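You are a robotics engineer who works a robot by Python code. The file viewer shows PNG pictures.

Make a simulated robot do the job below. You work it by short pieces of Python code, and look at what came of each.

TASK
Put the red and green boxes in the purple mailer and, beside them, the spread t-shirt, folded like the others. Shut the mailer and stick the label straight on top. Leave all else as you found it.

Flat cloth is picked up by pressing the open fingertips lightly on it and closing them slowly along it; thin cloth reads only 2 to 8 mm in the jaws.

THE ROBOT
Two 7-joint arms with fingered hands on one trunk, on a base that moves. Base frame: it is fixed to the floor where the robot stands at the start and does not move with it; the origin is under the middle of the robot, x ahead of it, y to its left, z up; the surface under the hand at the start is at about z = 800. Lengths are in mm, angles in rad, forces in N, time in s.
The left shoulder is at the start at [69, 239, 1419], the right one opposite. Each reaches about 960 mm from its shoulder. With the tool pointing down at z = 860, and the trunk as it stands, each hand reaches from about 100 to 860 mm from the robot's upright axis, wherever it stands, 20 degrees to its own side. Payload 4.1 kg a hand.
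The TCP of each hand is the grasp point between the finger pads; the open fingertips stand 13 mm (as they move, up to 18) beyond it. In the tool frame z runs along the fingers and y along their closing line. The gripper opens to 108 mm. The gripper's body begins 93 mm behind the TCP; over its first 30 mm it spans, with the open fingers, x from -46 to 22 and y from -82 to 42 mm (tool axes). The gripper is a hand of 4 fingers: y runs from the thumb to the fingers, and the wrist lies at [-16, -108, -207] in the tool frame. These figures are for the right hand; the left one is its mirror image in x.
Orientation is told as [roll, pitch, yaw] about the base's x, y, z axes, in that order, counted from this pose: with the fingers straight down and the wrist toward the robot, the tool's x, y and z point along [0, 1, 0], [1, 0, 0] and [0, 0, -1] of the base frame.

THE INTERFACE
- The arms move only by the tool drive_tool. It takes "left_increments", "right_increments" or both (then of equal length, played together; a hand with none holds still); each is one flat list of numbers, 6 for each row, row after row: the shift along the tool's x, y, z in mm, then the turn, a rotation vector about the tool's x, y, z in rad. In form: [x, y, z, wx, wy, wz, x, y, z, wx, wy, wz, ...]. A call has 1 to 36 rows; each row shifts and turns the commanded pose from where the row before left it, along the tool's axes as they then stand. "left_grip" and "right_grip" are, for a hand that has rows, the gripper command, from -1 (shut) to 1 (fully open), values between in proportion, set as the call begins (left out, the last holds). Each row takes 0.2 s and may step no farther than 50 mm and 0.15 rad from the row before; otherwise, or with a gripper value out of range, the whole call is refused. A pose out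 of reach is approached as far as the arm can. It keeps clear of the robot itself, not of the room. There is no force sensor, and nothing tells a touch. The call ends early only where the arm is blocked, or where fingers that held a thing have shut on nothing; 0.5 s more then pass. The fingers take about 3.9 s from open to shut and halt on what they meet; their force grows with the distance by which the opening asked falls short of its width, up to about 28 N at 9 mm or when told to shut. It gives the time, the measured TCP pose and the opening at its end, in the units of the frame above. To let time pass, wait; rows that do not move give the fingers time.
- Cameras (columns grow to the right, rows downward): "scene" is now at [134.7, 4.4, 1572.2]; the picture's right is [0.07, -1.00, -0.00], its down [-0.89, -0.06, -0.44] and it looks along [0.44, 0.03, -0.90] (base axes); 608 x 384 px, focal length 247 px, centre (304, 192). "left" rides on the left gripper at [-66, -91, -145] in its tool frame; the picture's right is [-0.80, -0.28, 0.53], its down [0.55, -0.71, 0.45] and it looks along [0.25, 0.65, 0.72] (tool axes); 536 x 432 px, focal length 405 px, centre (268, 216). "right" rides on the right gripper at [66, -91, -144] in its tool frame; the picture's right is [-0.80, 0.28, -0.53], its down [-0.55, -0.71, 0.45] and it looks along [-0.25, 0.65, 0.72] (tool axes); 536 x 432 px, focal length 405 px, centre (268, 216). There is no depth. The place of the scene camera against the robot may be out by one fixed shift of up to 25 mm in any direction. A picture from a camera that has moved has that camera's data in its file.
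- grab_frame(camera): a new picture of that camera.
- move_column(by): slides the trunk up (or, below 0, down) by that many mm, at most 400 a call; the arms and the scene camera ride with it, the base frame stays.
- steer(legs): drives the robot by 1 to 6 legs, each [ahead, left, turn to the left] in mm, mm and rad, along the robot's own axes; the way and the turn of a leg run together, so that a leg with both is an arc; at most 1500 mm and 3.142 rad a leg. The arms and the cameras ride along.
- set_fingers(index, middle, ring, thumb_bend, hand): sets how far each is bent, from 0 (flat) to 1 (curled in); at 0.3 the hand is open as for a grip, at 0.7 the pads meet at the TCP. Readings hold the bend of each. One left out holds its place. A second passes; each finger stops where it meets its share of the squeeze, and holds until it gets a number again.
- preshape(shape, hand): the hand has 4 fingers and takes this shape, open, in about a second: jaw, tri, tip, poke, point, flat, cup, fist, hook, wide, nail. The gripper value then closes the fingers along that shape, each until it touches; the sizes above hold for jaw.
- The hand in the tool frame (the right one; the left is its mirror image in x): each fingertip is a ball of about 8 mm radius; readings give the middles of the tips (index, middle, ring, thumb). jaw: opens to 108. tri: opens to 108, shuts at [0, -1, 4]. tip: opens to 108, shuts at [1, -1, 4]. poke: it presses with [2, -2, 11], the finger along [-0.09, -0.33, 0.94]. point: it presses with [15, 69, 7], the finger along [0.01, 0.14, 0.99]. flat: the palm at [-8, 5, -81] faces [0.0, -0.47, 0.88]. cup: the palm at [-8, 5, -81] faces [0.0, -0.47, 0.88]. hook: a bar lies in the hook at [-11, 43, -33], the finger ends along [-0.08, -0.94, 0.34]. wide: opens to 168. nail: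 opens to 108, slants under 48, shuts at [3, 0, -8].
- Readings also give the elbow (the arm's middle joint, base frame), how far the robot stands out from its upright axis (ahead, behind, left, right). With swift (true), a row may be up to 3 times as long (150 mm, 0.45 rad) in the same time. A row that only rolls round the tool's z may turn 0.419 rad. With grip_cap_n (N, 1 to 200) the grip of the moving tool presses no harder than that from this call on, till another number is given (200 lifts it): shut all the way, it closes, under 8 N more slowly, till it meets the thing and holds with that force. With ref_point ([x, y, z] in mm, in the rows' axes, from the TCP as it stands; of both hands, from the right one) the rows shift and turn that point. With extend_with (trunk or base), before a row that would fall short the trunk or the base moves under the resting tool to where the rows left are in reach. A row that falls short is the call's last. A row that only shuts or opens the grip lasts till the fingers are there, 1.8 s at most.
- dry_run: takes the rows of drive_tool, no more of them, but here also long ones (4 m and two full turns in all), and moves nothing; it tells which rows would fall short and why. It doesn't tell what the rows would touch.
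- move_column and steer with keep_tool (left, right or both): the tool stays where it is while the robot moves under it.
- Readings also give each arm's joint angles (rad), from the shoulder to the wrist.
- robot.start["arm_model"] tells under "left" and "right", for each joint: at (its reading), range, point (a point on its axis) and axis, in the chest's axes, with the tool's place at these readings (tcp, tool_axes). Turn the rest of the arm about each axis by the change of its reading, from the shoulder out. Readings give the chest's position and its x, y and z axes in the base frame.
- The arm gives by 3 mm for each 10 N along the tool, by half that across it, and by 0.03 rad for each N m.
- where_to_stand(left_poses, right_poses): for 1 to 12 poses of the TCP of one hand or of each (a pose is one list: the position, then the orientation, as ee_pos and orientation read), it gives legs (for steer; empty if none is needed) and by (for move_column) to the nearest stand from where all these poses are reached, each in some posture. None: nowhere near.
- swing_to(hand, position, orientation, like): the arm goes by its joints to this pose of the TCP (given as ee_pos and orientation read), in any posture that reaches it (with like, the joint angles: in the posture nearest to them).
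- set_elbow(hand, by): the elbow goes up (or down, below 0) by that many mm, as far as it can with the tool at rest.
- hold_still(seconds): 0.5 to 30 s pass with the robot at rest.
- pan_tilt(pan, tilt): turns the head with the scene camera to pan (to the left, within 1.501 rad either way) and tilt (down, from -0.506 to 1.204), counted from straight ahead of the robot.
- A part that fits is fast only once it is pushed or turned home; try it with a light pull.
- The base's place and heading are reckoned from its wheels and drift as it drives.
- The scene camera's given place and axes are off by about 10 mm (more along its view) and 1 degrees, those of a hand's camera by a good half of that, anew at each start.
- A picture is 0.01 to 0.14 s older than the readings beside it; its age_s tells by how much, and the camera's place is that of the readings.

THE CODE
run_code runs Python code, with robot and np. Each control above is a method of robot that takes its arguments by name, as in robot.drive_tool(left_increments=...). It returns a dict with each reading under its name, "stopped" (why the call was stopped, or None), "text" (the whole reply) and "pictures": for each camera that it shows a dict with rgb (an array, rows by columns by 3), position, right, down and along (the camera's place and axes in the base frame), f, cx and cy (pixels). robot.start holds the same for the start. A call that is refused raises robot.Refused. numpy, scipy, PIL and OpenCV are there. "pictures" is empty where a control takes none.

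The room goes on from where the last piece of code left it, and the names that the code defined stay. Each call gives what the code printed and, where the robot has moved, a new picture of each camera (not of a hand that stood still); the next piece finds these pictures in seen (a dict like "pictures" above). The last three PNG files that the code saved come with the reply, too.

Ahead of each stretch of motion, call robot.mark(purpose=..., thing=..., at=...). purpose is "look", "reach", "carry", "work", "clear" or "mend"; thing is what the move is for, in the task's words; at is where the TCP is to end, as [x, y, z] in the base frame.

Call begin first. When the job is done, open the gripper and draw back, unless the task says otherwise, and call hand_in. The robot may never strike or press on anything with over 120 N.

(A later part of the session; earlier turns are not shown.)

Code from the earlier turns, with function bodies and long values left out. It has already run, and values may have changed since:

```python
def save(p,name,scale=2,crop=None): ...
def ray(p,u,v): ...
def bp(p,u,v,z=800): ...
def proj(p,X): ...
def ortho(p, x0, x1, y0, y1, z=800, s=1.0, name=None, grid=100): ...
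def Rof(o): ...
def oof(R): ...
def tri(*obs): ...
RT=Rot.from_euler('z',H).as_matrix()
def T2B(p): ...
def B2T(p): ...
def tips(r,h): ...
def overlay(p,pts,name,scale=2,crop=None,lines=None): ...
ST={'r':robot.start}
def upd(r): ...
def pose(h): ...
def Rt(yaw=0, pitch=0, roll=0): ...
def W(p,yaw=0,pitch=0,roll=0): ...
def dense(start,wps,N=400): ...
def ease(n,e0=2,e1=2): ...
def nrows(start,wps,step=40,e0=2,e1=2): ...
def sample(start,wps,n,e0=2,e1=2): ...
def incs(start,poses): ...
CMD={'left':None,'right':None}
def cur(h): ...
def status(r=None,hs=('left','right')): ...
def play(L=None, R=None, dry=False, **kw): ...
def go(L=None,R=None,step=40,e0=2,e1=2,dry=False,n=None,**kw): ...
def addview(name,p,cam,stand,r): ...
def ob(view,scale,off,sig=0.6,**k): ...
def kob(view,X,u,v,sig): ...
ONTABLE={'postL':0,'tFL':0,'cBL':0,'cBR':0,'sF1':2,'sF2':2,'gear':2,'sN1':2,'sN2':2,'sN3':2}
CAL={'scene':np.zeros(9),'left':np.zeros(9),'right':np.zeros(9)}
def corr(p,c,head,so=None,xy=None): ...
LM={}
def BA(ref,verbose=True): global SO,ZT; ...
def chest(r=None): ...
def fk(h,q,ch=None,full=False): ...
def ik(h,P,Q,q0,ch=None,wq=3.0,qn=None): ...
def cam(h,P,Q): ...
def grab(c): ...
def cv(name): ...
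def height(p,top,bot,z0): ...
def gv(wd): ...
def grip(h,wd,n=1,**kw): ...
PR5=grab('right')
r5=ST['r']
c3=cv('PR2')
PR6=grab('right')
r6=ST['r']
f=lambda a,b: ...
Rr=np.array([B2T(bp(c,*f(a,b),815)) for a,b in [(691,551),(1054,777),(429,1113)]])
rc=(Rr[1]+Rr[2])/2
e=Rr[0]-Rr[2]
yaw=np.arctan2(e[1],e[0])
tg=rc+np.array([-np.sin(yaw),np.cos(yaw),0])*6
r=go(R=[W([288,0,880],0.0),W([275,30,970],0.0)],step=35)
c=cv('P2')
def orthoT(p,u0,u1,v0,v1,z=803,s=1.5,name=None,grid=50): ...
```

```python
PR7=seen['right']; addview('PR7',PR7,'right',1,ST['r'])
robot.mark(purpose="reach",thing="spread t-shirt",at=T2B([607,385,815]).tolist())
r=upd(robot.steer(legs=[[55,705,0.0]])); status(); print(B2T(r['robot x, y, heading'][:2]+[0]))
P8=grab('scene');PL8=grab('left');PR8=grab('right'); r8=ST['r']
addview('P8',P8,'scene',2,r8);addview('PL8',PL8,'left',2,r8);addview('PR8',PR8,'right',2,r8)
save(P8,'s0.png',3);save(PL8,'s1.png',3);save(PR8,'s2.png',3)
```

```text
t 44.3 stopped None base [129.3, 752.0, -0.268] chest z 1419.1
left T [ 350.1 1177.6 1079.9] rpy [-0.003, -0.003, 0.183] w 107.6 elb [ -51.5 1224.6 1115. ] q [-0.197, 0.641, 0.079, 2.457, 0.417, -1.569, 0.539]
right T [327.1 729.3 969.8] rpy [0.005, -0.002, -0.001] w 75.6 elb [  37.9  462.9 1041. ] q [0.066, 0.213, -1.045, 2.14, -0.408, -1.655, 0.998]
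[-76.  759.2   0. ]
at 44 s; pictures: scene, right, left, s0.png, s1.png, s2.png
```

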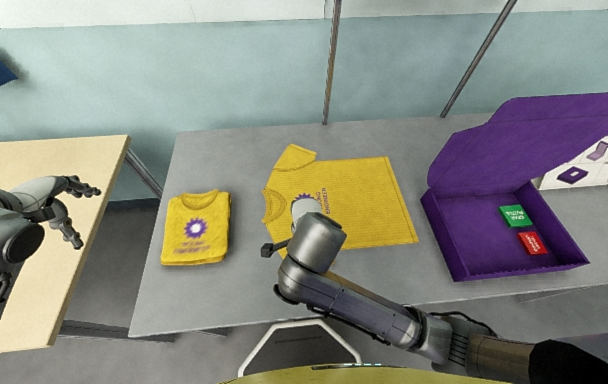

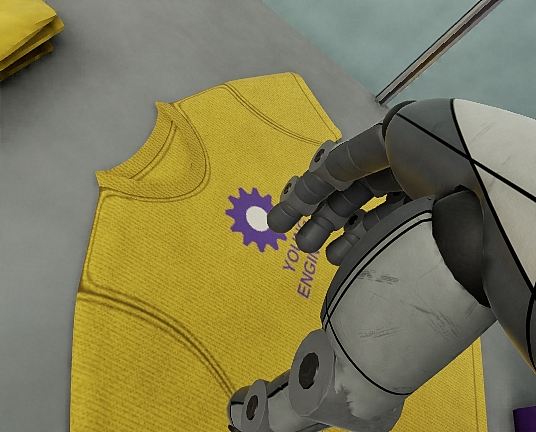

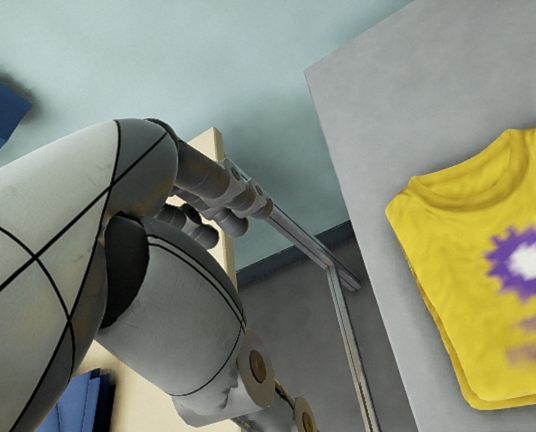

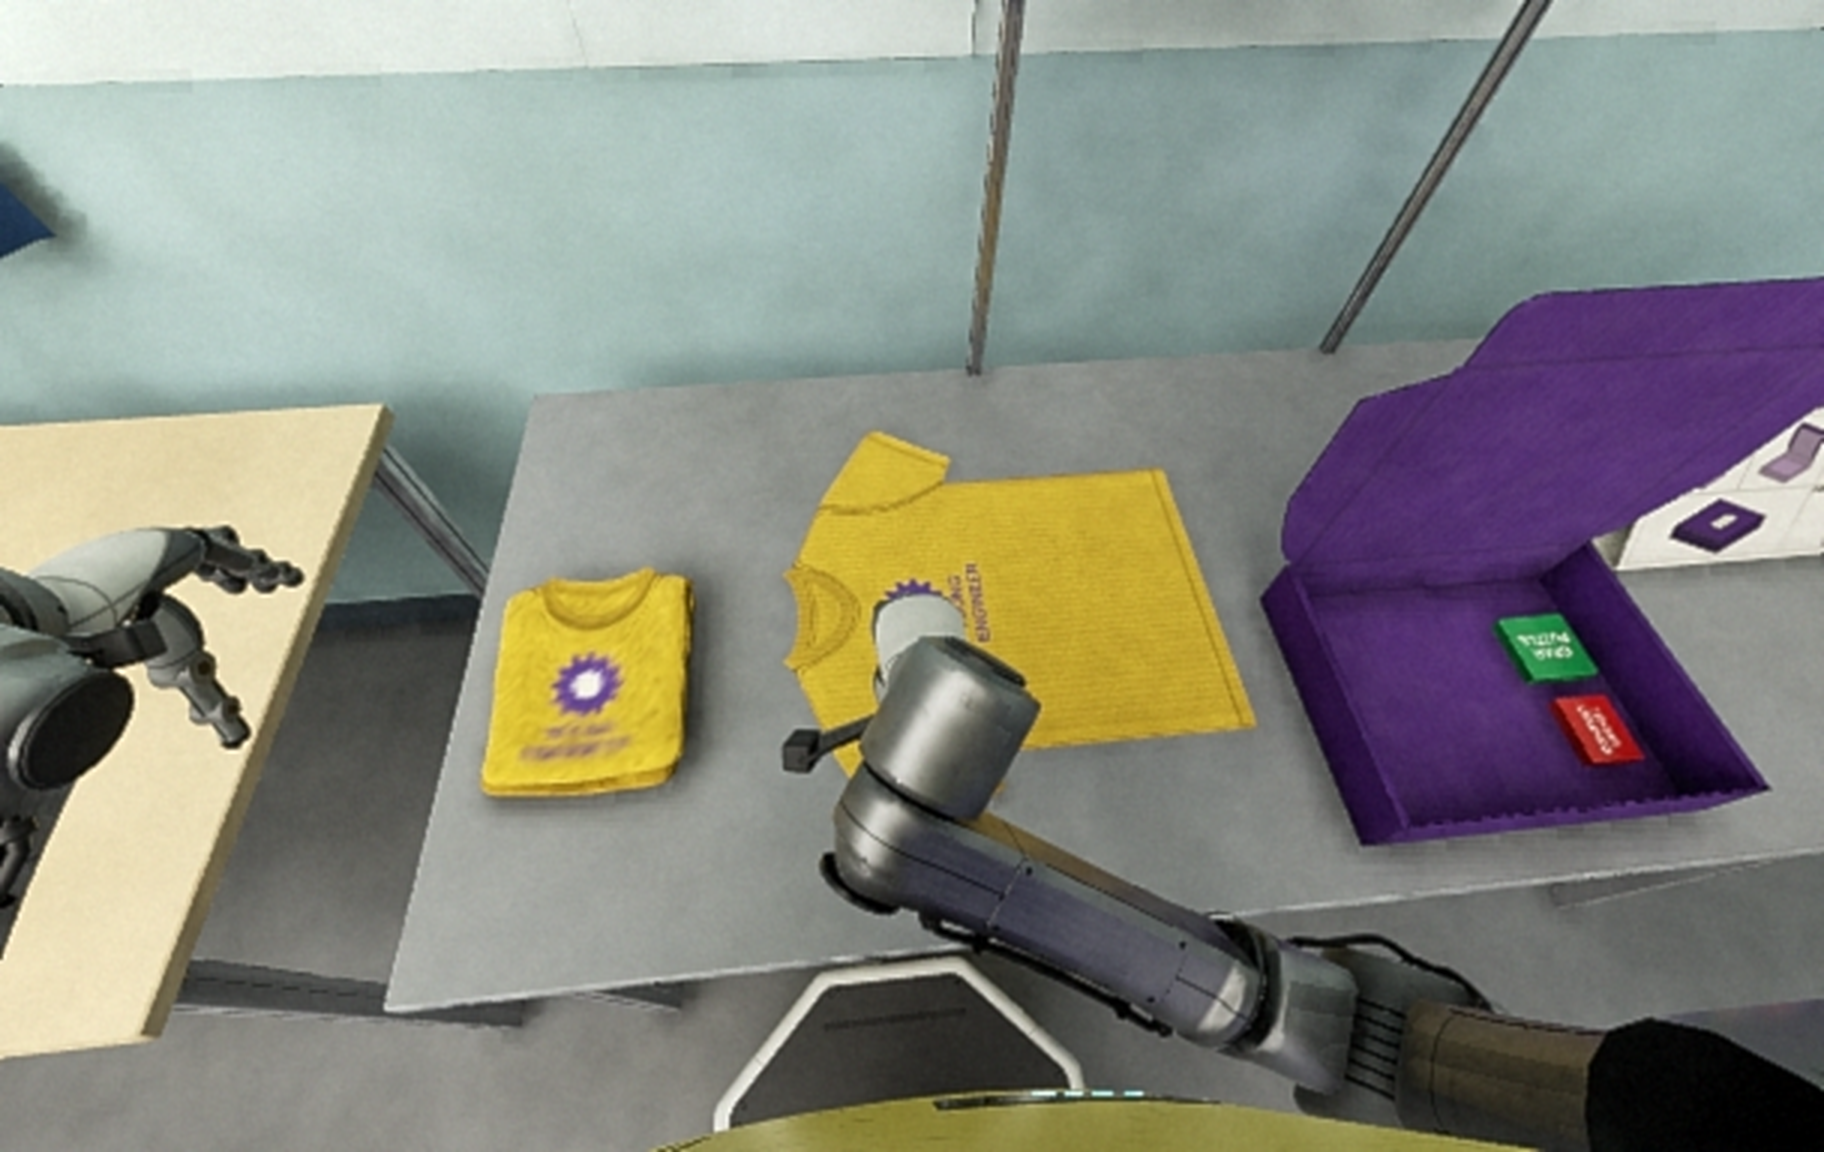

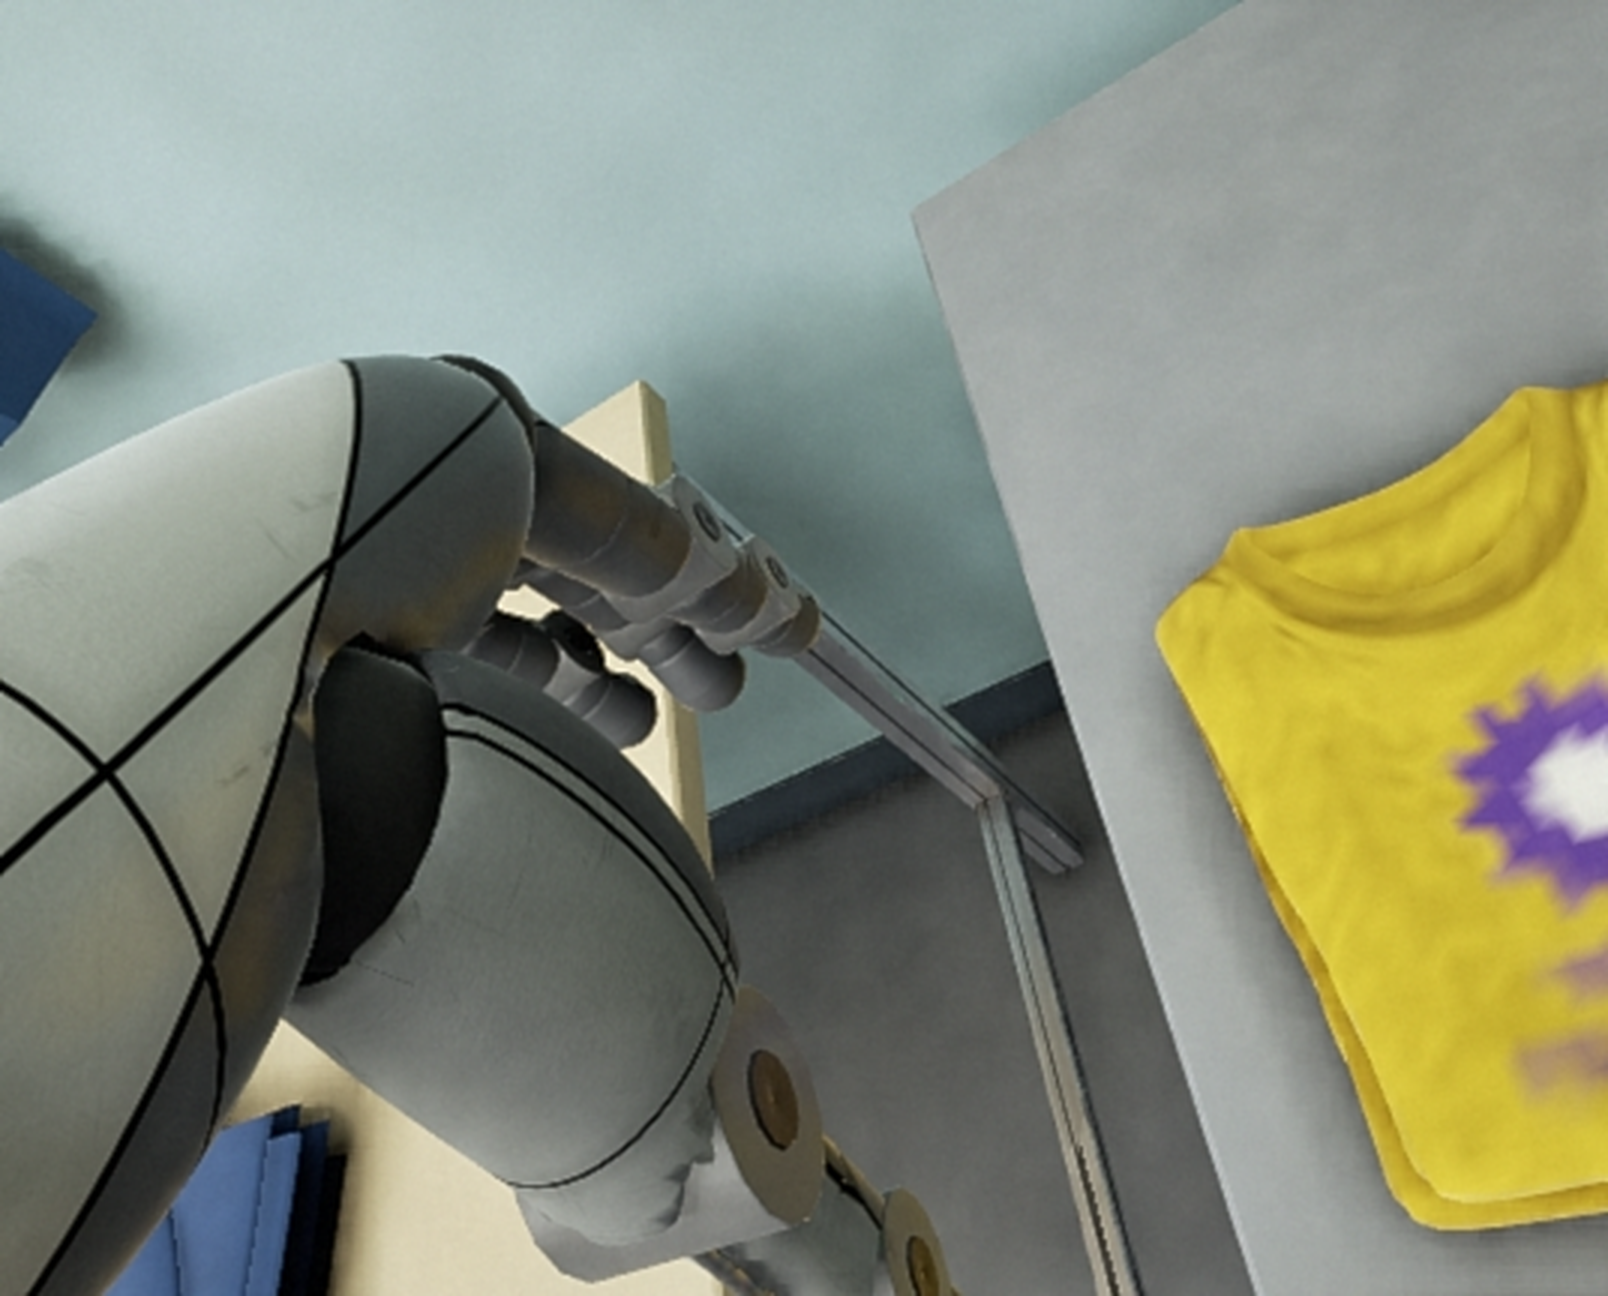

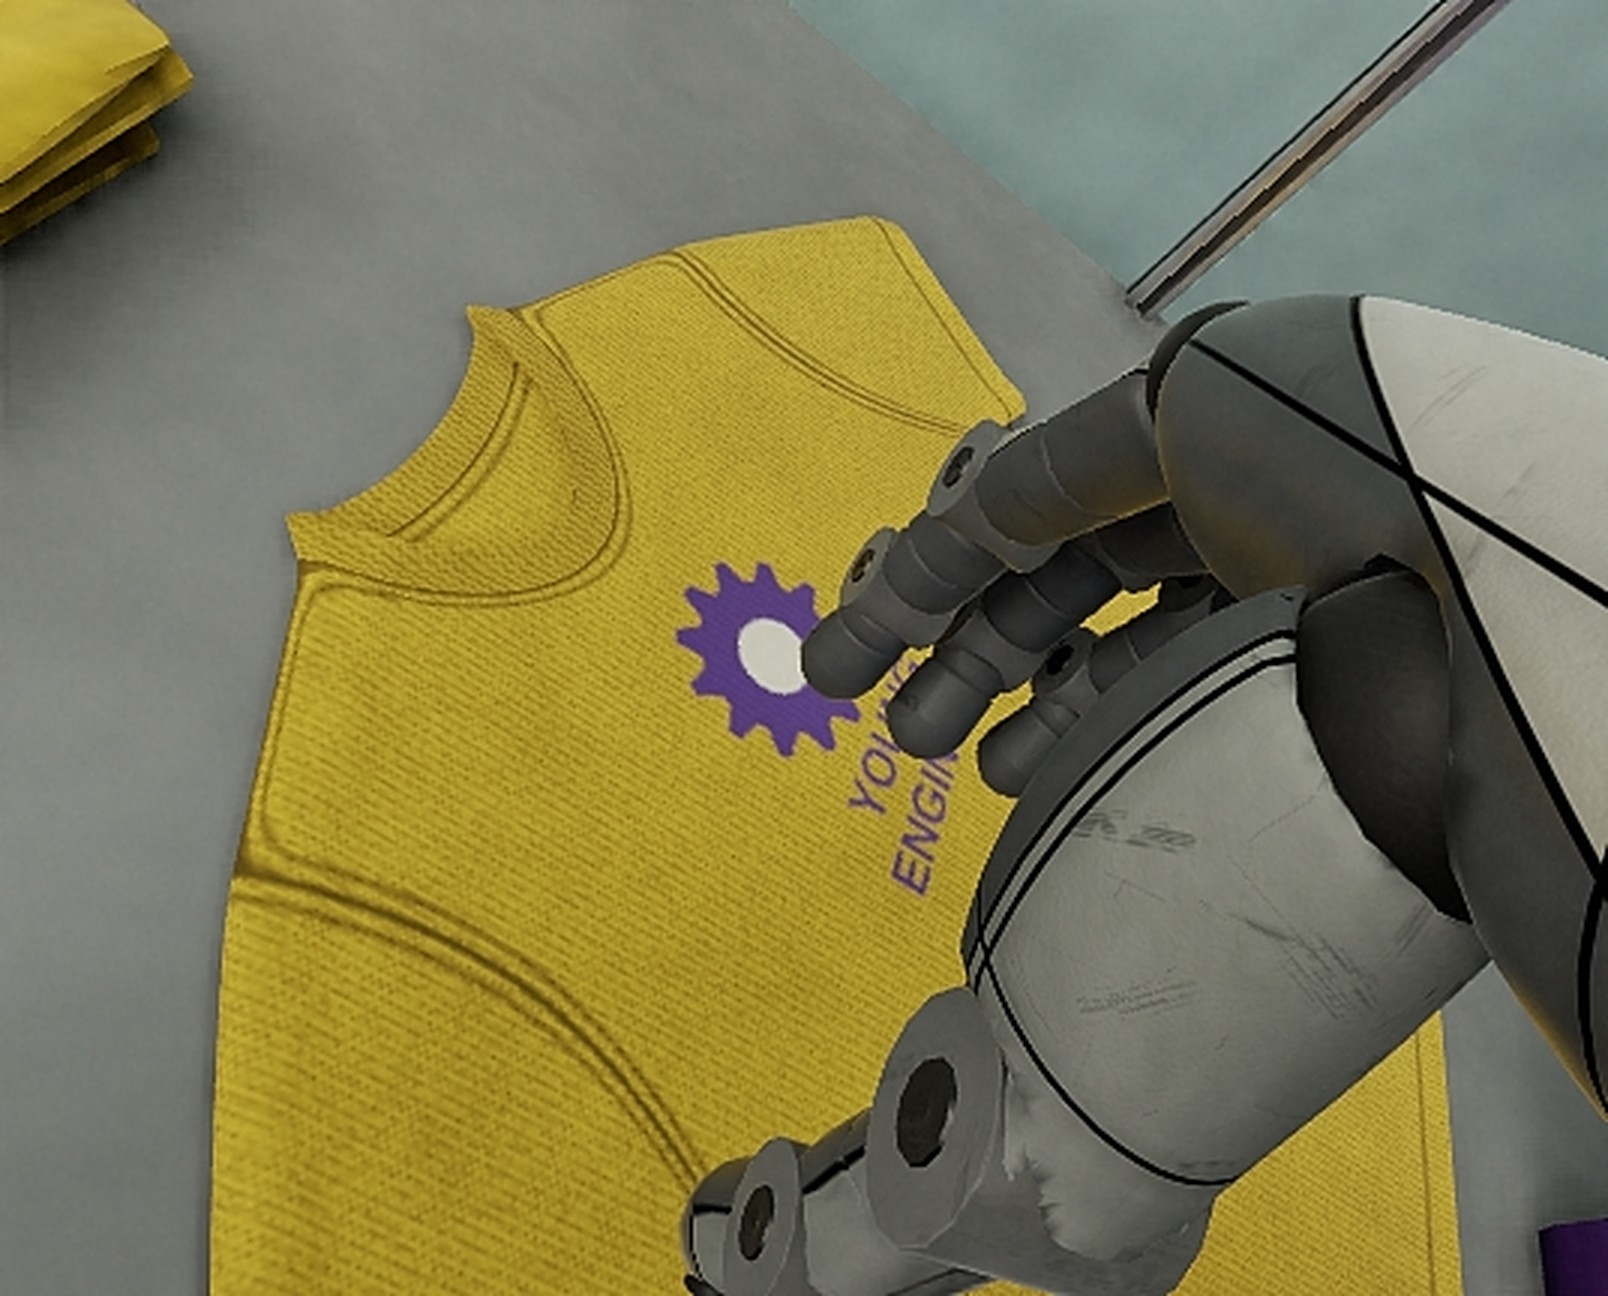

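```python
ob('P8',3,(0,0),postL=(975,374),postR=(1327,352),tFL=(534,395),sF1=(875,431),sF2=(950,457),hemF=(1163,470),hemN=(1256,726),lft=(1361,399),lcl=(1451,372),mFL=(1285,565),mNL=(1397,838),mNR=(1769,789),mFR=(1593,541),mNLb=(1362,843),mFLb=(1261,598),cBL=(1617,569),colF=(784,572),colN=(783,662),stL=(551,578),stR=(648,569))
ob('PR8',3,(0,0),postL=(1142,311),sF1=(884,215),sF2=(1025,402),gear=(773,656),colF=(468,305),colN=(286,515))
ob('PL8',3,(0,0),tFL=(913,213),stL=(1240,528),stR=(1524,388))
ob('PL2',3,(0,0),hemF=(1245,225))
ob('P2',5,(180,80),hemN=(88,824),mNLb=(163,1029))
ob('P0',6,(20,70),colF=(762,288),colN=(641,433),stL=(395,158),stR=(540,196))
ob('PR',2,(0,0),postR=(433,358))
ONTABLE.update(postR=0,hemF=2,hemN=2,colF=2,colN=2,mNLb=0,mFLb=0)
ZP=[800.5,1.5]
BA(2)
for n in sorted(LM): 
    if n[0] not in 'ag' and not n.startswith('rF') and not n.startswith('rN'): print(n,B2T(LM[n]))
orthoT(cv('P8'),280,640,900,1250,LM['stL'][2],3,'s0.png');
```

```text
scene [-4.3 -0.  22.7] [0.22, 0.46, -0.5] [-11.    2.3 -12.9]
left [-2.2 -4.5 -6.7] [-0.05, -0.76, 0.13] [0. 0. 0.]
right [-1.8 -0.8  0. ] [0.27, 0.1, 0.21] [0. 0. 0.]
table z 800.9283035470673 {0: [0.8726, 4.8626, 0.0028], 1: [-1.0086, 1.1202, -0.0015], 2: [0.0, -0.0, 0.0]}
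rms 0.7075313457819765 big [('P1', 'mFR', [-1.5, -2.2]), ('PR2', 'cBR', [2.0, -0.4]), ('PL2', 'gear', [-0.5, 3.0]), ('P8', 'sF1', [-2.4, -0.2]), ('P8', 'lcl', [-0.1, -2.2]), ('P8', 'mNL', [-0.1, -3.8])]
known [('PR2', [-0.9, -0.9]), ('PR2', [1.4, 0.1]), ('PR2', [0.7, 1.2]), ('PL2', [-1.6, -0.4]), ('PL2', [1.0, 1.0]), ('PL2', [0.1, -0.9]), ('P2', [-0.1, 0.9]), ('P2', [0.6, -0.5]), ('P2', [0.8, 0.2]), ('P2', [0.9, -0.5]), ('PR4', [-0.6, -0.5]), ('PR4', [0.0, 1.0]), ('PR4', [-1.2, -0.7])]
cBL [ 486.3 -163.1  801.4]
cBR [ 488.6 -584.1  802.5]
cTR [ 641.3 -583.4 1061.5]
colF [567.4 851.1 801.6]
colN [449.5 850.2 803.1]
hemF [690.4 350.2 803.1]
hemN [329.3 348.8 802.4]
lcl [ 486.6  277.7 1150. ]
lcr [ 490.4  -58.8 1147.5]
lft [ 482.6  340.3 1124.7]
mFL [482.8 290.2 874.8]
mFLb [485.4 287.4 800.9]
mFR [483.4 -69.9 875. ]
mNL [198.8 289.1 863.4]
mNLb [200.9 288.  801.3]
mNR [202.  -71.9 870.1]
postL [890.5 573.2 802.5]
postR [900.4  30.5 799.9]
rft [ 483.8 -119.4 1126.7]
sF1 [793.2 732.3 801.9]
sF2 [732.5 630.8 804.1]
sN1 [226.9 727.8 802.9]
sN2 [288.4 628.3 802.9]
sN3 [324.6 642.4 802.9]
stL [ 565.  1109.5  831.6]
stR [ 571.1 1003.6  827.5]
tFL [ 898.1 1201.9  802. ]
at 44 s; pictures: s0.png
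```

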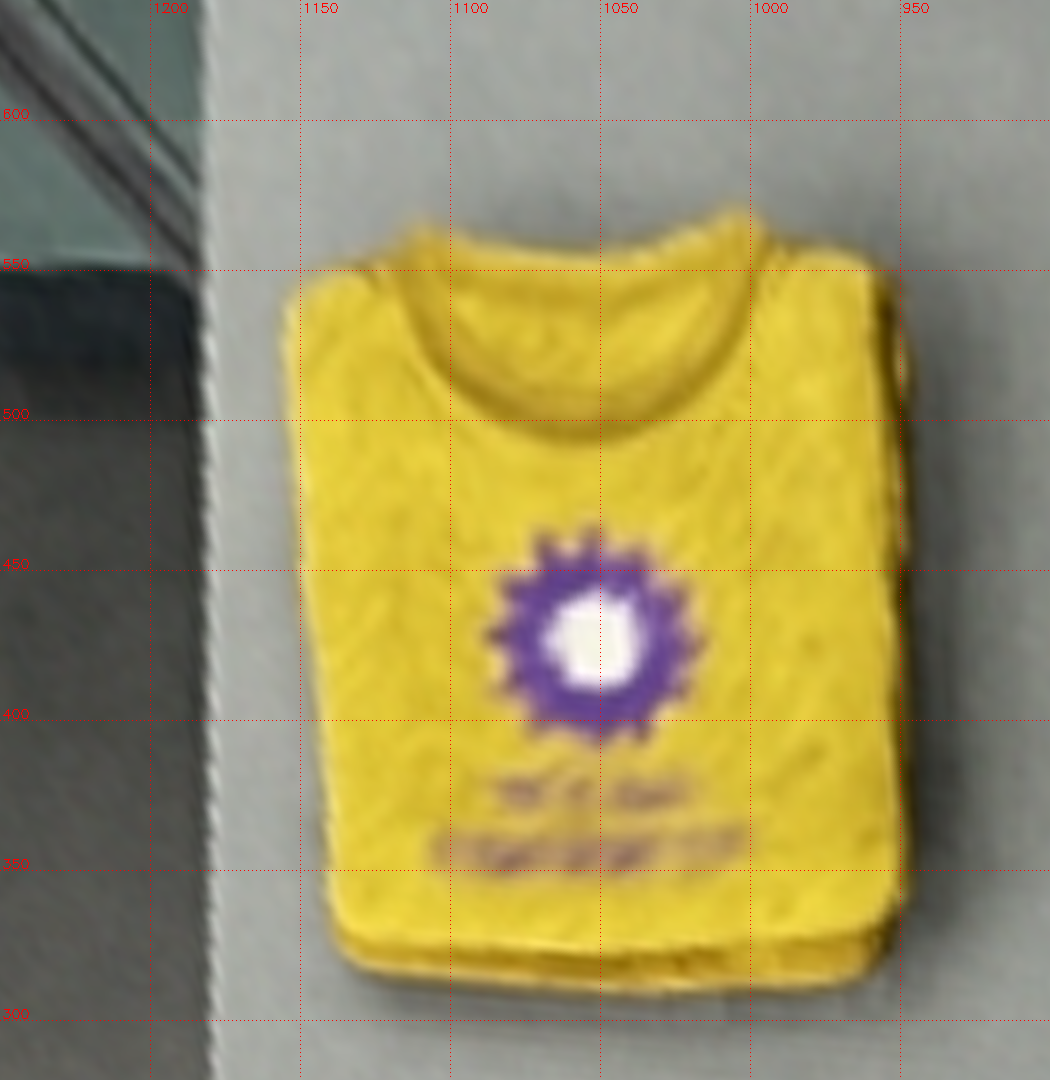

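```python
def simq(h,poses,q=None,ch=None):
    q=np.array(ST['r'][h+'_joint angles'] if q is None else q); out=[]
    for P,Q in poses:
        q,e=ik(h,P,Q,q,ch,wq=2.0); out.append((q,e))
    return out
def lidpts():
    pts=[]
    for z in np.arange(876,1216,10):
        vmax=np.interp(z,[876,900,940,985,1125,1135,1150,1215],[280,308,332,342,342,285,278,272])
        for v in np.arange(vmax,-120,-15): pts.append([484+(z-876)*0.018,v,z])
    return np.array(pts)
LIDP=lidpts()
def segd(a,b,P):
    t=np.clip((P-a)@(b-a)/((b-a)@(b-a)),0,1); return np.linalg.norm(P-a-np.outer(t,b-a),axis=1).min()
def armclear(h,q,P,ch=None):
    p,Q,pts,ax=fk(h,q,ch,True); pts=pts@RT; p=B2T(p); Q=RT.T@Q; sx=1 if h=='right' else -1
    wr=p+Q@[-16*sx,-108,-207]
    return dict(fore=segd(pts[4],pts[5],P)-35,motor=segd(wr-Q@[0,0.6,0.8]*15,p+Q@[-16*sx,-40,-120],P)-42,upper=segd(pts[2],pts[3],P)-50)
Rw=[W([470,480,930],-0.2),W([590,392,865],-0.3,-0.02),W([606,383,822],-0.3,-0.02)]
Lw=[W([480,930,960],0.05),W([595,805,865],0,-0.02),W([606,797,822],0,-0.02)]
n=max(nrows(cur('left'),Lw,42,2,3),nrows(cur('right'),Rw,42,2,3))
Ls,Rs=sample(cur('left'),Lw,n,2,3),sample(cur('right'),Rw,n,2,3)
for (q,e),p in zip(simq('right',Rs),Rs): print(B2T(p[0]),round(e,1),B2T(fk('right',q,full=True)[2][3]),{k:round(v) for k,v in armclear('right',q,LIDP).items()})
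print([round(e,1) for q,e in simq('left',Ls)])
play(Ls,Rs,dry=True);
```

```text
[331.4 716.3 969.7] 0.0 [  37.1  454.1 1043.1] {'fore': 401, 'motor': 367, 'upper': 414}
[340.6 691.1 968.9] 0.0 [  35.8  436.5 1046.4] {'fore': 382, 'motor': 341, 'upper': 411}
[356.1 654.9 966.4] 0.0 [  35.1  412.1 1052.4] {'fore': 351, 'motor': 303, 'upper': 407}
[373.3 620.8 962.4] 0.0 [  35.8  390.5 1059.4] {'fore': 319, 'motor': 266, 'upper': 404}
[391.9 588.6 957.2] 0.0 [  38.3  372.1 1066.7] {'fore': 286, 'motor': 230, 'upper': 400}
[411.5 558.1 951.1] 0.0 [  42.6  356.7 1074. ] {'fore': 252, 'motor': 195, 'upper': 395}
[431.8 529.2 944.1] 0.0 [  48.8  344.4 1080.9] {'fore': 218, 'motor': 161, 'upper': 389}
[452.5 501.9 936.6] 0.0 [  56.6  334.9 1087.2] {'fore': 185, 'motor': 128, 'upper': 381}
[473.4 476.  928.7] 0.0 [  66.   327.9 1093. ] {'fore': 153, 'motor': 96, 'upper': 372}
[499.9 451.2 918.9] 0.0 [  80.9  324.4 1098.5] {'fore': 119, 'motor': 65, 'upper': 357}
[531.2 428.2 905.9] 0.0 [ 101.7  325.8 1103.7] {'fore': 84, 'motor': 39, 'upper': 336}
[561.7 408.8 889.8] 0.0 [ 124.3  332.1 1108. ] {'fore': 55, 'motor': 27, 'upper': 314}
[585.8 394.5 870.1] 0.0 [ 144.2  342.5 1110.5] {'fore': 36, 'motor': 21, 'upper': 294}
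[597.6 387.5 850.2] 0.0 [ 155.7  351.7 1111. ] {'fore': 28, 'motor': 18, 'upper': 283}
[603.5 384.2 831.7] 0.0 [ 163.5  360.4 1110.4] {'fore': 24, 'motor': 17, 'upper': 275}
[606. 383. 822.] 0.0 [ 167.6  365.4 1110. ] {'fore': 23, 'motor': 16, 'upper': 271}
[np.float64(0.0), np.float64(0.0), np.float64(0.0), np.float64(0.0), np.float64(0.0), np.float64(0.0), np.float64(0.0), np.float64(0.0), np.float64(0.0), np.float64(0.0), np.float64(0.0), np.float64(0.0), np.float64(0.0), np.float64(0.0), np.float64(0.0), np.float64(0.0)]
every row is in reach
left fingertips at the last pose, as now bent (base frame): [[853.0, 580.0, 820.0], [858.0, 599.0, 820.0], [864.0, 616.0, 824.0], [740.0, 628.0, 820.0]]
right fingertips at the last pose, as now bent (base frame): [[731.0, 191.0, 820.0], [721.0, 175.0, 820.0], [712.0, 161.0, 824.0], [646.0, 229.0, 819.0]]
at 44 s; pictures: scene
```

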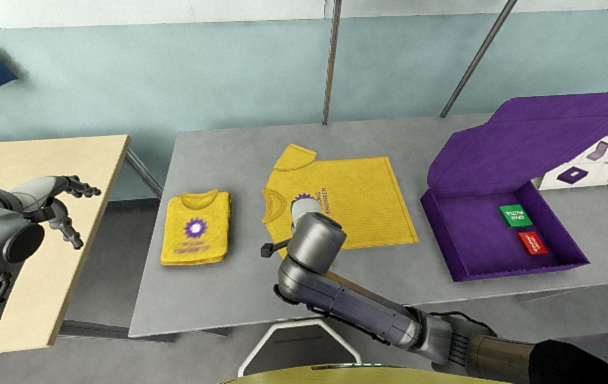

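```python
Rw=[W([480,490,930],-0.25),W([592,396,865],-0.38,-0.02),W([606,384,821],-0.38,-0.02)]
Lw=[W([480,930,960],0.05),W([595,805,865],0,-0.02),W([606,797,821],0,-0.02)]
robot.mark(purpose="reach",thing="spread t-shirt",at=Rw[-1][0].tolist())
r=go(Lw,Rw,step=42,e1=3,left_grip=gv(50),right_grip=gv(50),grip_cap_n=200); status()
def showtips(r=None):
    r=r or ST['r']
    for h in ('left','right'): print(h,'tips',np.round(tips(r,h)@RT,1).tolist(),'tool',r[h+'_fingertips'])
showtips()
print(armclear('right',r['right_joint angles'],LIDP))
```

```text
t 48.6 stopped None base [129.2, 751.8, -0.268] chest z 1419.0
left T [605.8 795.5 821.3] rpy [-0.0, -0.021, -0.001] w 50.0 elb [ 217.4  999.2 1102. ] q [0.552, 0.127, -0.887, 1.049, -0.08, -0.913, 1.091]
right T [607.1 385.4 822.1] rpy [0.0, -0.021, -0.376] w 48.2 elb [ 164.9  371.4 1104. ] q [0.365, 0.459, -0.517, 1.166, 0.028, -0.864, 1.0]
left tips [[638.7, 787.7, 818.7], [638.3, 805.7, 818.9], [638.8, 822.4, 821.8], [573.1, 798.5, 817.3]] tool [[-7.8, 32.9, 3.3], [10.2, 32.5, 3.1], [26.9, 33.0, 0.2], [3.0, -32.7, 3.3]]
right tips [[639.7, 382.3, 818.9], [633.6, 364.8, 818.3], [628.5, 348.4, 822.7], [575.8, 394.7, 818.5]] tool [[9.1, 31.4, 3.9], [-9.4, 32.1, 4.5], [-26.6, 33.5, 0.1], [-2.8, -32.6, 2.9]]
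{'fore': np.float64(33.74816661928466), 'motor': np.float64(25.64151449559445), 'upper': np.float64(273.1500542283297)}
at 49 s; pictures: scene, right, left
```

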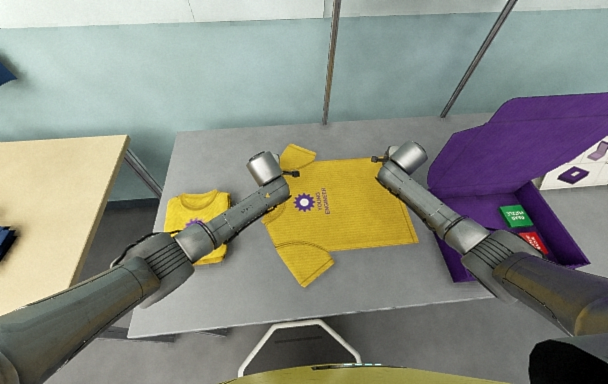

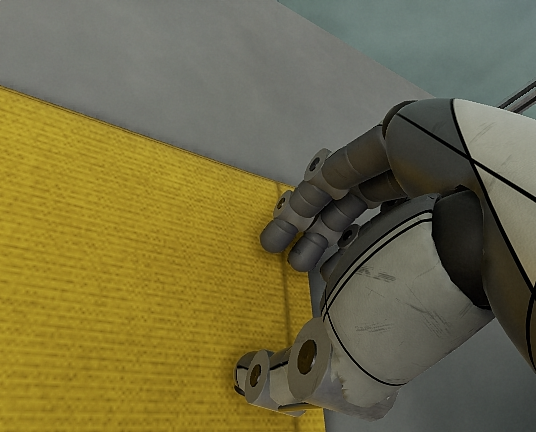

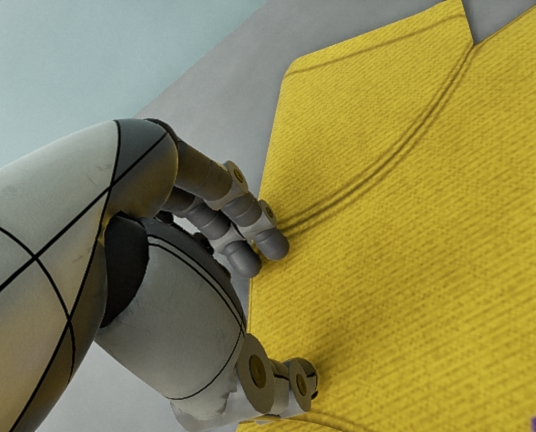

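```python
r=go([W([606,797,812],0,-0.01)],[W([606,384,812.5],-0.38,-0.02)],n=3,e0=0,e1=1); status(); showtips()
```

```text
t 49.4 stopped None base [129.2, 751.8, -0.268] chest z 1419.2
left T [605.9 796.2 814. ] rpy [0.0, -0.011, -0.002] w 50.0 elb [ 219.7  994.6 1104. ] q [0.559, 0.117, -0.888, 1.009, -0.072, -0.89, 1.089]
right T [606.2 384.2 814.9] rpy [0.004, -0.019, -0.385] w 48.6 elb [ 167.   375.1 1103. ] q [0.368, 0.449, -0.515, 1.133, 0.019, -0.843, 1.009]
left tips [[638.8, 788.3, 811.1], [638.4, 806.3, 811.3], [638.9, 823.0, 814.2], [573.2, 799.2, 810.3]] tool [[-7.8, 32.9, 3.3], [10.2, 32.5, 3.1], [26.9, 33.0, 0.2], [3.0, -32.7, 3.3]]
right tips [[638.8, 380.8, 811.6], [632.5, 363.4, 811.0], [627.2, 347.0, 815.3], [575.0, 393.8, 811.4]] tool [[9.1, 31.4, 3.9], [-9.4, 32.1, 4.5], [-26.6, 33.5, 0.1], [-2.8, -32.6, 2.9]]
at 49 s; pictures: scene, right, left
```

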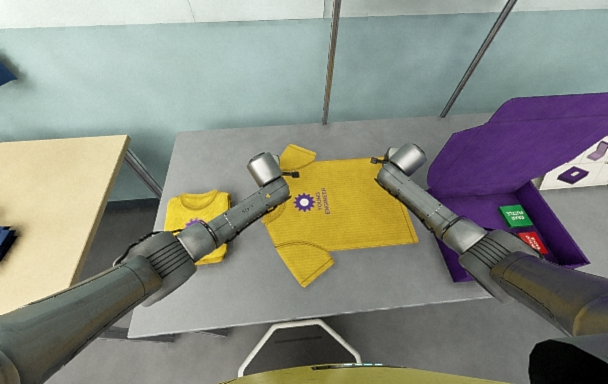

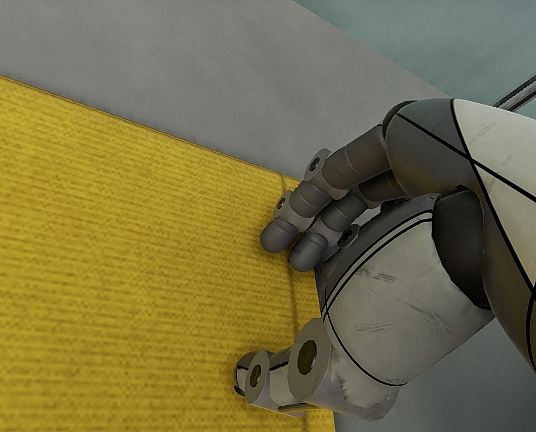

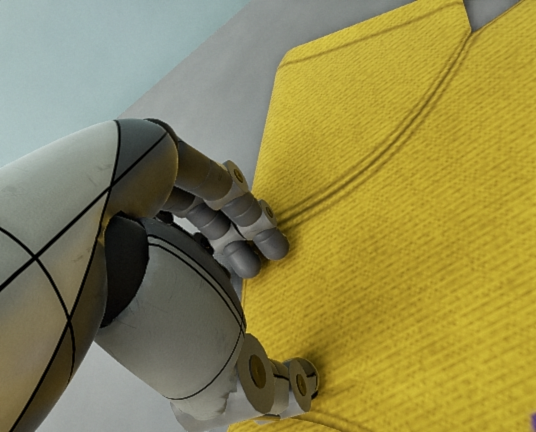

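```python
r=grip(['left','right'],0,n=12); status(); showtips()
```

```text
t 54.7 stopped None base [129.2, 751.8, -0.268] chest z 1419.1
left T [606.2 796.  814.8] rpy [0.0, -0.011, -0.002] w 0.0 elb [ 219.7  994.6 1104. ] q [0.56, 0.117, -0.888, 1.009, -0.072, -0.89, 1.087]
right T [606.3 384.3 815.3] rpy [0.004, -0.021, -0.385] w 0.0 elb [ 167.   375.1 1103. ] q [0.37, 0.449, -0.515, 1.133, 0.017, -0.843, 1.009]
left tips [[607.1, 787.2, 810.7], [607.6, 807.2, 810.0], [607.3, 823.2, 814.3], [593.6, 795.7, 811.1]] tool [[-8.8, 0.8, 4.1], [11.2, 1.3, 4.8], [27.2, 1.0, 0.5], [-0.4, -12.7, 3.6]]
right tips [[614.0, 391.6, 810.9], [606.5, 375.7, 810.6], [596.0, 359.2, 814.4], [599.4, 388.7, 811.0]] tool [[9.6, 4.4, 4.5], [-7.9, 3.4, 4.7], [-27.1, -0.1, 0.8], [1.4, -8.1, 4.1]]
at 55 s; pictures: scene, right, left
```

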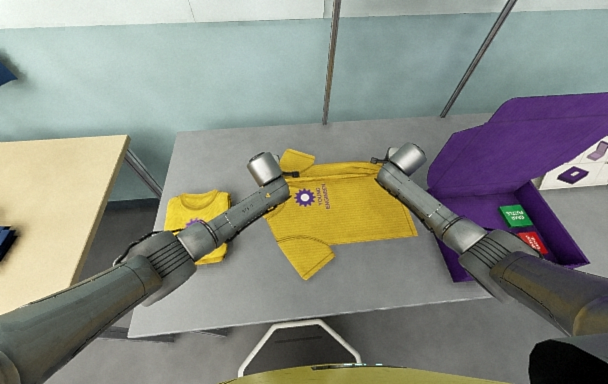

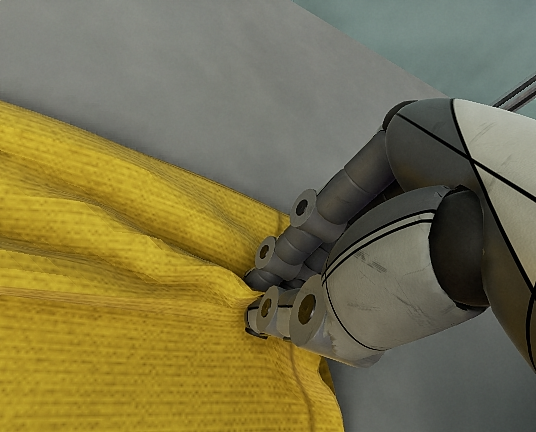

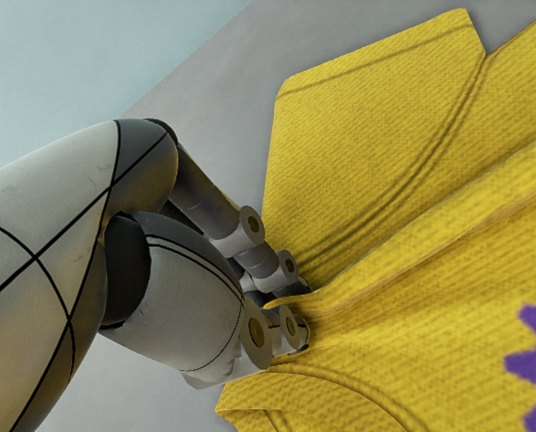

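```python
robot.mark(purpose="work",thing="spread t-shirt",at=T2B([325,440,830]).tolist())
r=go([W([606,800,850]),W([604,820,920])],[W([606,388,850],-0.36),W([604,407,920],-0.25)],step=22,e0=2,e1=1); status(); showtips()
```

```text
t 56.6 stopped None base [129.2, 751.8, -0.268] chest z 1418.9
left T [604.  821.6 916.6] rpy [0.002, 0.0, -0.002] w 0.0 elb [ 223.5 1044.5 1110. ] q [0.552, 0.244, -0.812, 1.412, 0.044, -1.199, 0.963]
right T [603.8 407.1 917.2] rpy [-0.004, 0.0, -0.25] w 0.0 elb [ 163.5  331.6 1124. ] q [0.367, 0.574, -0.51, 1.508, 0.199, -1.105, 0.86]
left tips [[604.8, 812.8, 912.5], [605.4, 832.8, 911.8], [605.1, 848.8, 916.2], [591.3, 821.2, 913.0]] tool [[-8.8, 0.8, 4.1], [11.2, 1.3, 4.8], [27.2, 1.0, 0.5], [-0.4, -12.7, 3.6]]
right tips [[610.4, 415.3, 912.7], [604.2, 399.1, 911.9], [597.0, 380.9, 916.5], [596.3, 410.4, 913.1]] tool [[9.6, 4.4, 4.5], [-7.6, 2.4, 5.3], [-27.1, -0.1, 0.8], [1.4, -8.1, 4.1]]
at 57 s; pictures: scene, right, left
```

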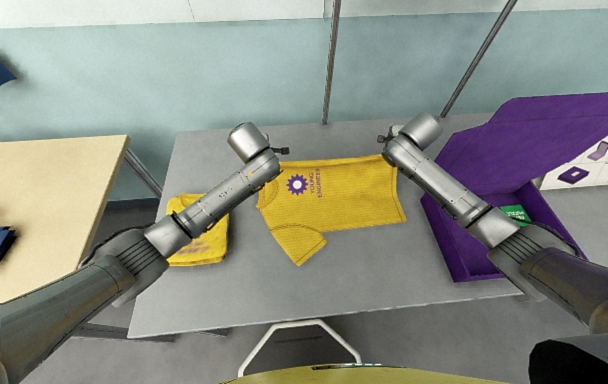

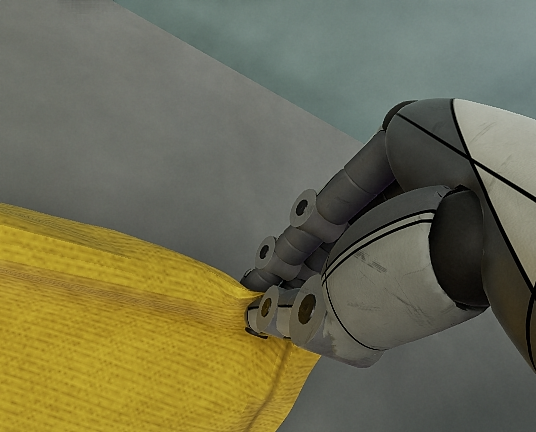

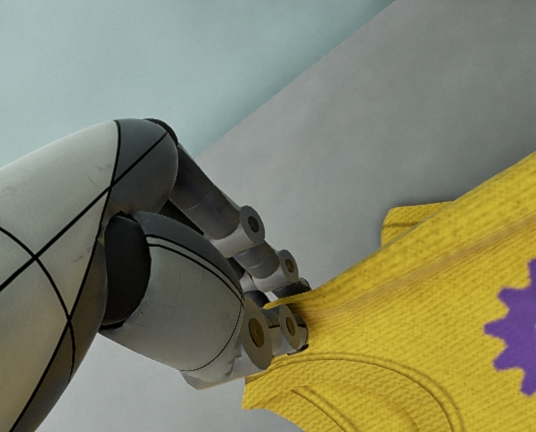

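```python
def sync(*hs):
    for h in (hs or ('left','right')): CMD[h]=pose(h)
def cur(h): return CMD[h] if CMD[h] is not None else pose(h)
sync()
Lw=[W([625,845,1030],0,-0.1),W([712,852,1178],0,-0.25)]
Rw=[W([625,431,1030],-0.12,-0.1),W([712,437,1178],0,-0.25)]
rr=go(Lw,Rw,step=30,dry=True)
n=nrows(cur('right'),Rw,30);Rs=sample(cur('right'),Rw,n)
print([min(round(v) for v in armclear('right',q,LIDP).values()) for q,e in simq('right',Rs)])
if 'every row is in reach' in rr['text']:
    r=go(Lw,Rw,step=30,e0=1,e1=3); status()
    P9=grab('scene'); save(P9,'s0.png',4,(180,20,480,260))
```

```text
every row is in reach
left fingertips at the last pose, as now bent (base frame): [[914.0, 623.0, 1175.0], [920.0, 642.0, 1174.0], [922.0, 658.0, 1179.0], [903.0, 636.0, 1172.0]]
right fingertips at the last pose, as now bent (base frame): [[810.0, 239.0, 1174.0], [805.0, 224.0, 1174.0], [796.0, 205.0, 1178.0], [797.0, 234.0, 1172.0]]
[36, 40, 48, 59, 72, 87, 102, 106, 105, 104, 104, 103]
t 60.5 stopped None base [129.2, 751.8, -0.268] chest z 1419.0
left T [ 712.   853.1 1178.2] rpy [-0.007, -0.251, 0.006] w 0.0 elb [ 315.4 1064.7 1205. ] q [0.852, 0.356, -0.632, 1.59, 0.155, -1.389, 0.86]
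right T [ 712.4  437.9 1177.4] rpy [0.002, -0.248, -0.002] w 0.0 elb [ 259.2  308.3 1221. ] q [0.691, 0.71, -0.436, 1.665, 0.445, -1.208, 0.642]
at 61 s; pictures: scene, right, left, s0.png
```

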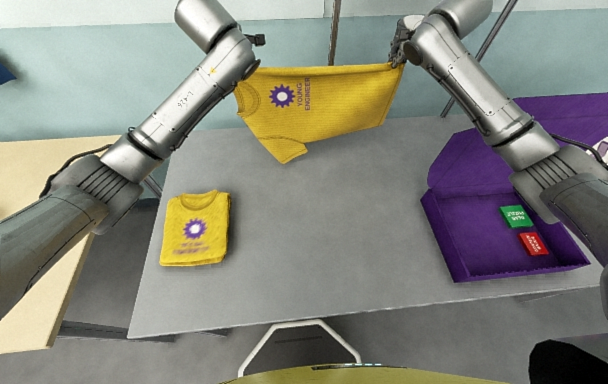

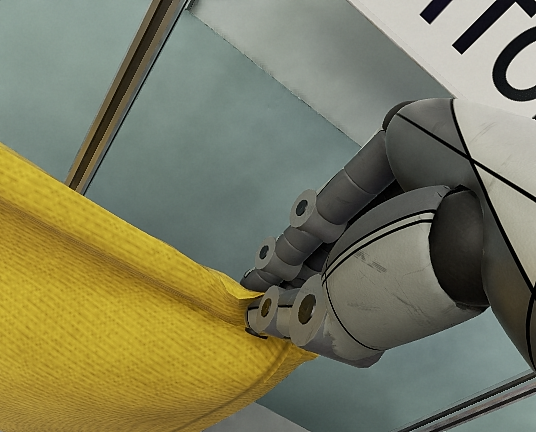

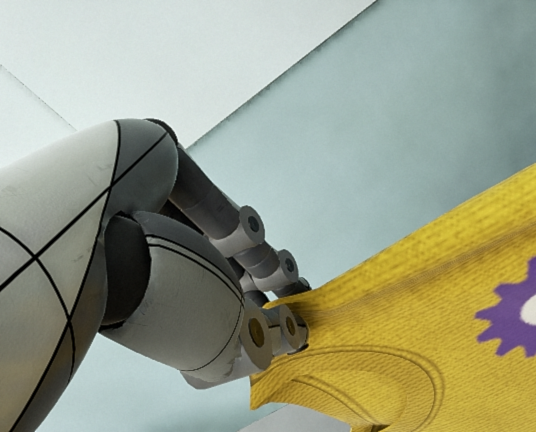

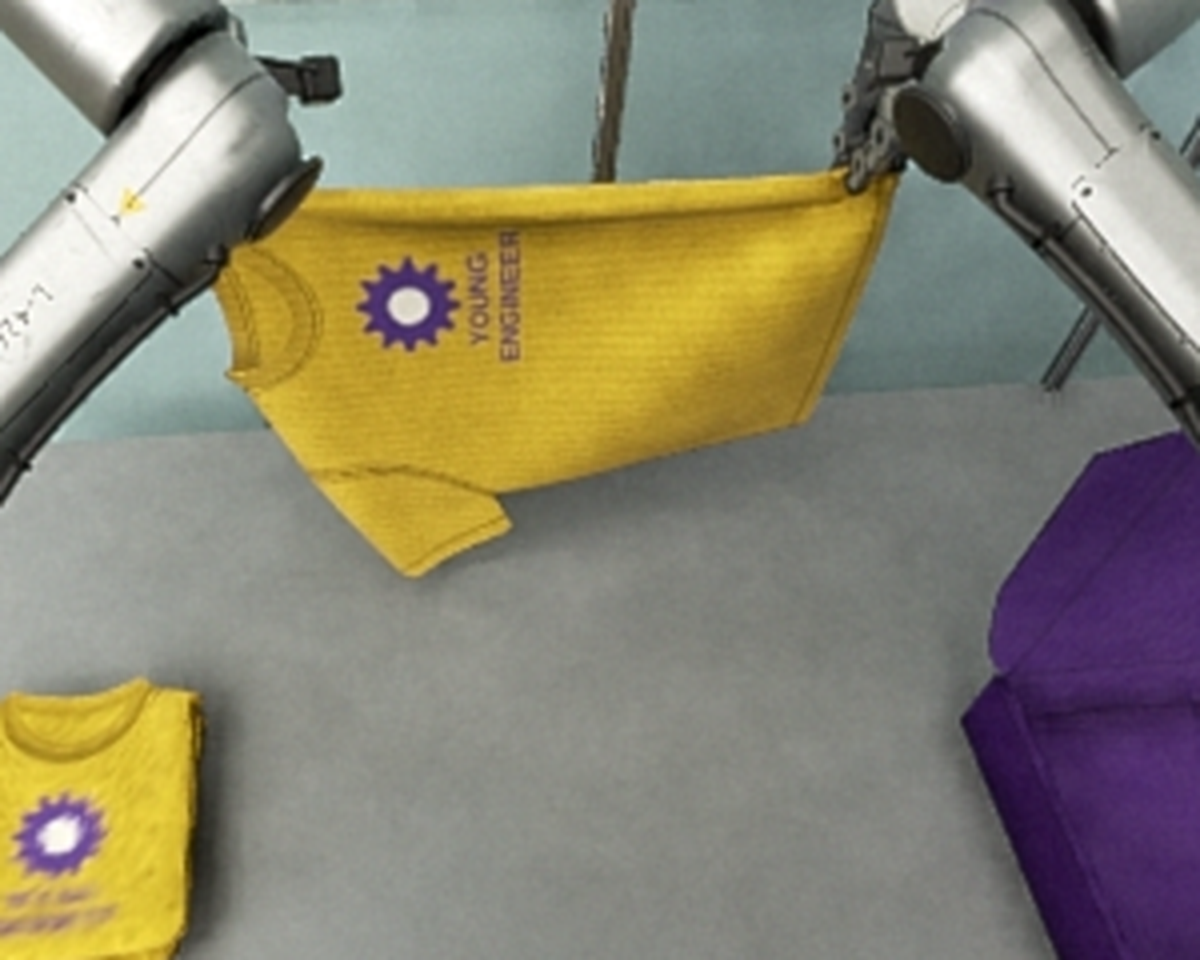

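```python
def cc(p,c,r=None): 
    r=r or ST['r']; return corr(p,CAL[c],r['robot x, y, heading'][2])
def bpu(p,a,b,u):
    o,d=ray(p,a,b); o,d=B2T(o),B2T(d); return o+d*(u-o[0])/d[0]
def bpv(p,a,b,v):
    o,d=ray(p,a,b); o,d=B2T(o),B2T(d); return o+d*(v-o[1])/d[1]
c=cc(P9,'scene'); f=lambda a,b:(a/4+180,b/4+20)
for n,(a,b) in dict(tip=(413,577),sl2=(513,523),pit=(497,494),hem=(806,423),gear=(407,306),colN=(225,376),ridge=(560,183)).items():
    print(n,B2T(bp(c,*f(a,b),802)),bpu(c,*f(a,b),660),bpu(c,*f(a,b),685),bpu(c,*f(a,b),710))
print(tri((c,*f(407,306)),(cc(seen['left'],'left'),540,305)))
```

```text
tip [686.6 764.9 802. ] [660.  764.2 834.5] [685.  764.8 803.9] [710.  765.4 773.4]
sl2 [747.7 661.3 802. ] [660.  672.9 899.4] [685.  669.6 871.7] [710.  666.3 843.9]
pit [788.5 673.6 802. ] [660.  687.4 936.7] [685.  684.7 910.5] [710.  682.  884.3]
hem [865.4 327.8 802. ] [660.  437.6 996.3] [685.  424.2 972.7] [710.  410.9 949. ]
gear [1101.1  751.9  802. ] [ 660.   751.1 1123.4] [ 685.   751.2 1105.2] [ 710.   751.2 1087. ]
colN [993.  960.7 802. ] [ 660.   884.3 1073.2] [ 685.   890.1 1052.9] [ 710.   895.8 1032.5]
ridge [1345.2  536.3  802. ] [ 660.   651.6 1205.3] [ 685.   647.4 1190.6] [ 710.   643.2 1175.9]
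(array([ 881.3,  536.8, 1089.3]), [0.4, 2.6])
at 61 s; pictures: none, as the robot has not moved
```

```python
def pair(pts,vl,vr,yl=0,yr=0): return [W([u,vl,z],yl,p) for u,z,p in pts],[W([u,vr,z],yr,p) for u,z,p in pts]
pts=[(670,1167,-0.27),(610,1132,-0.32)]
Lw,Rw=pair(pts,852,437)
r=go(Lw,Rw,step=20,e0=2,e1=1); status()
P10=grab('scene'); save(P10,'s0.png',4,(180,20,480,260))
```

```text
t 63.6 stopped None base [129.2, 751.8, -0.268] chest z 1418.5
left T [ 610.2  853.  1132.3] rpy [-0.005, -0.316, 0.006] w 0.0 elb [ 242.9 1094.4 1137. ] q [0.602, 0.384, -0.714, 1.913, -0.058, -1.456, 0.946]
right T [ 610.   438.2 1132.2] rpy [0.002, -0.312, -0.001] w 0.0 elb [ 162.2  276.3 1166. ] q [0.384, 0.747, -0.398, 1.997, 0.271, -1.19, 0.747]
at 64 s; pictures: scene, right, left, s0.png
```

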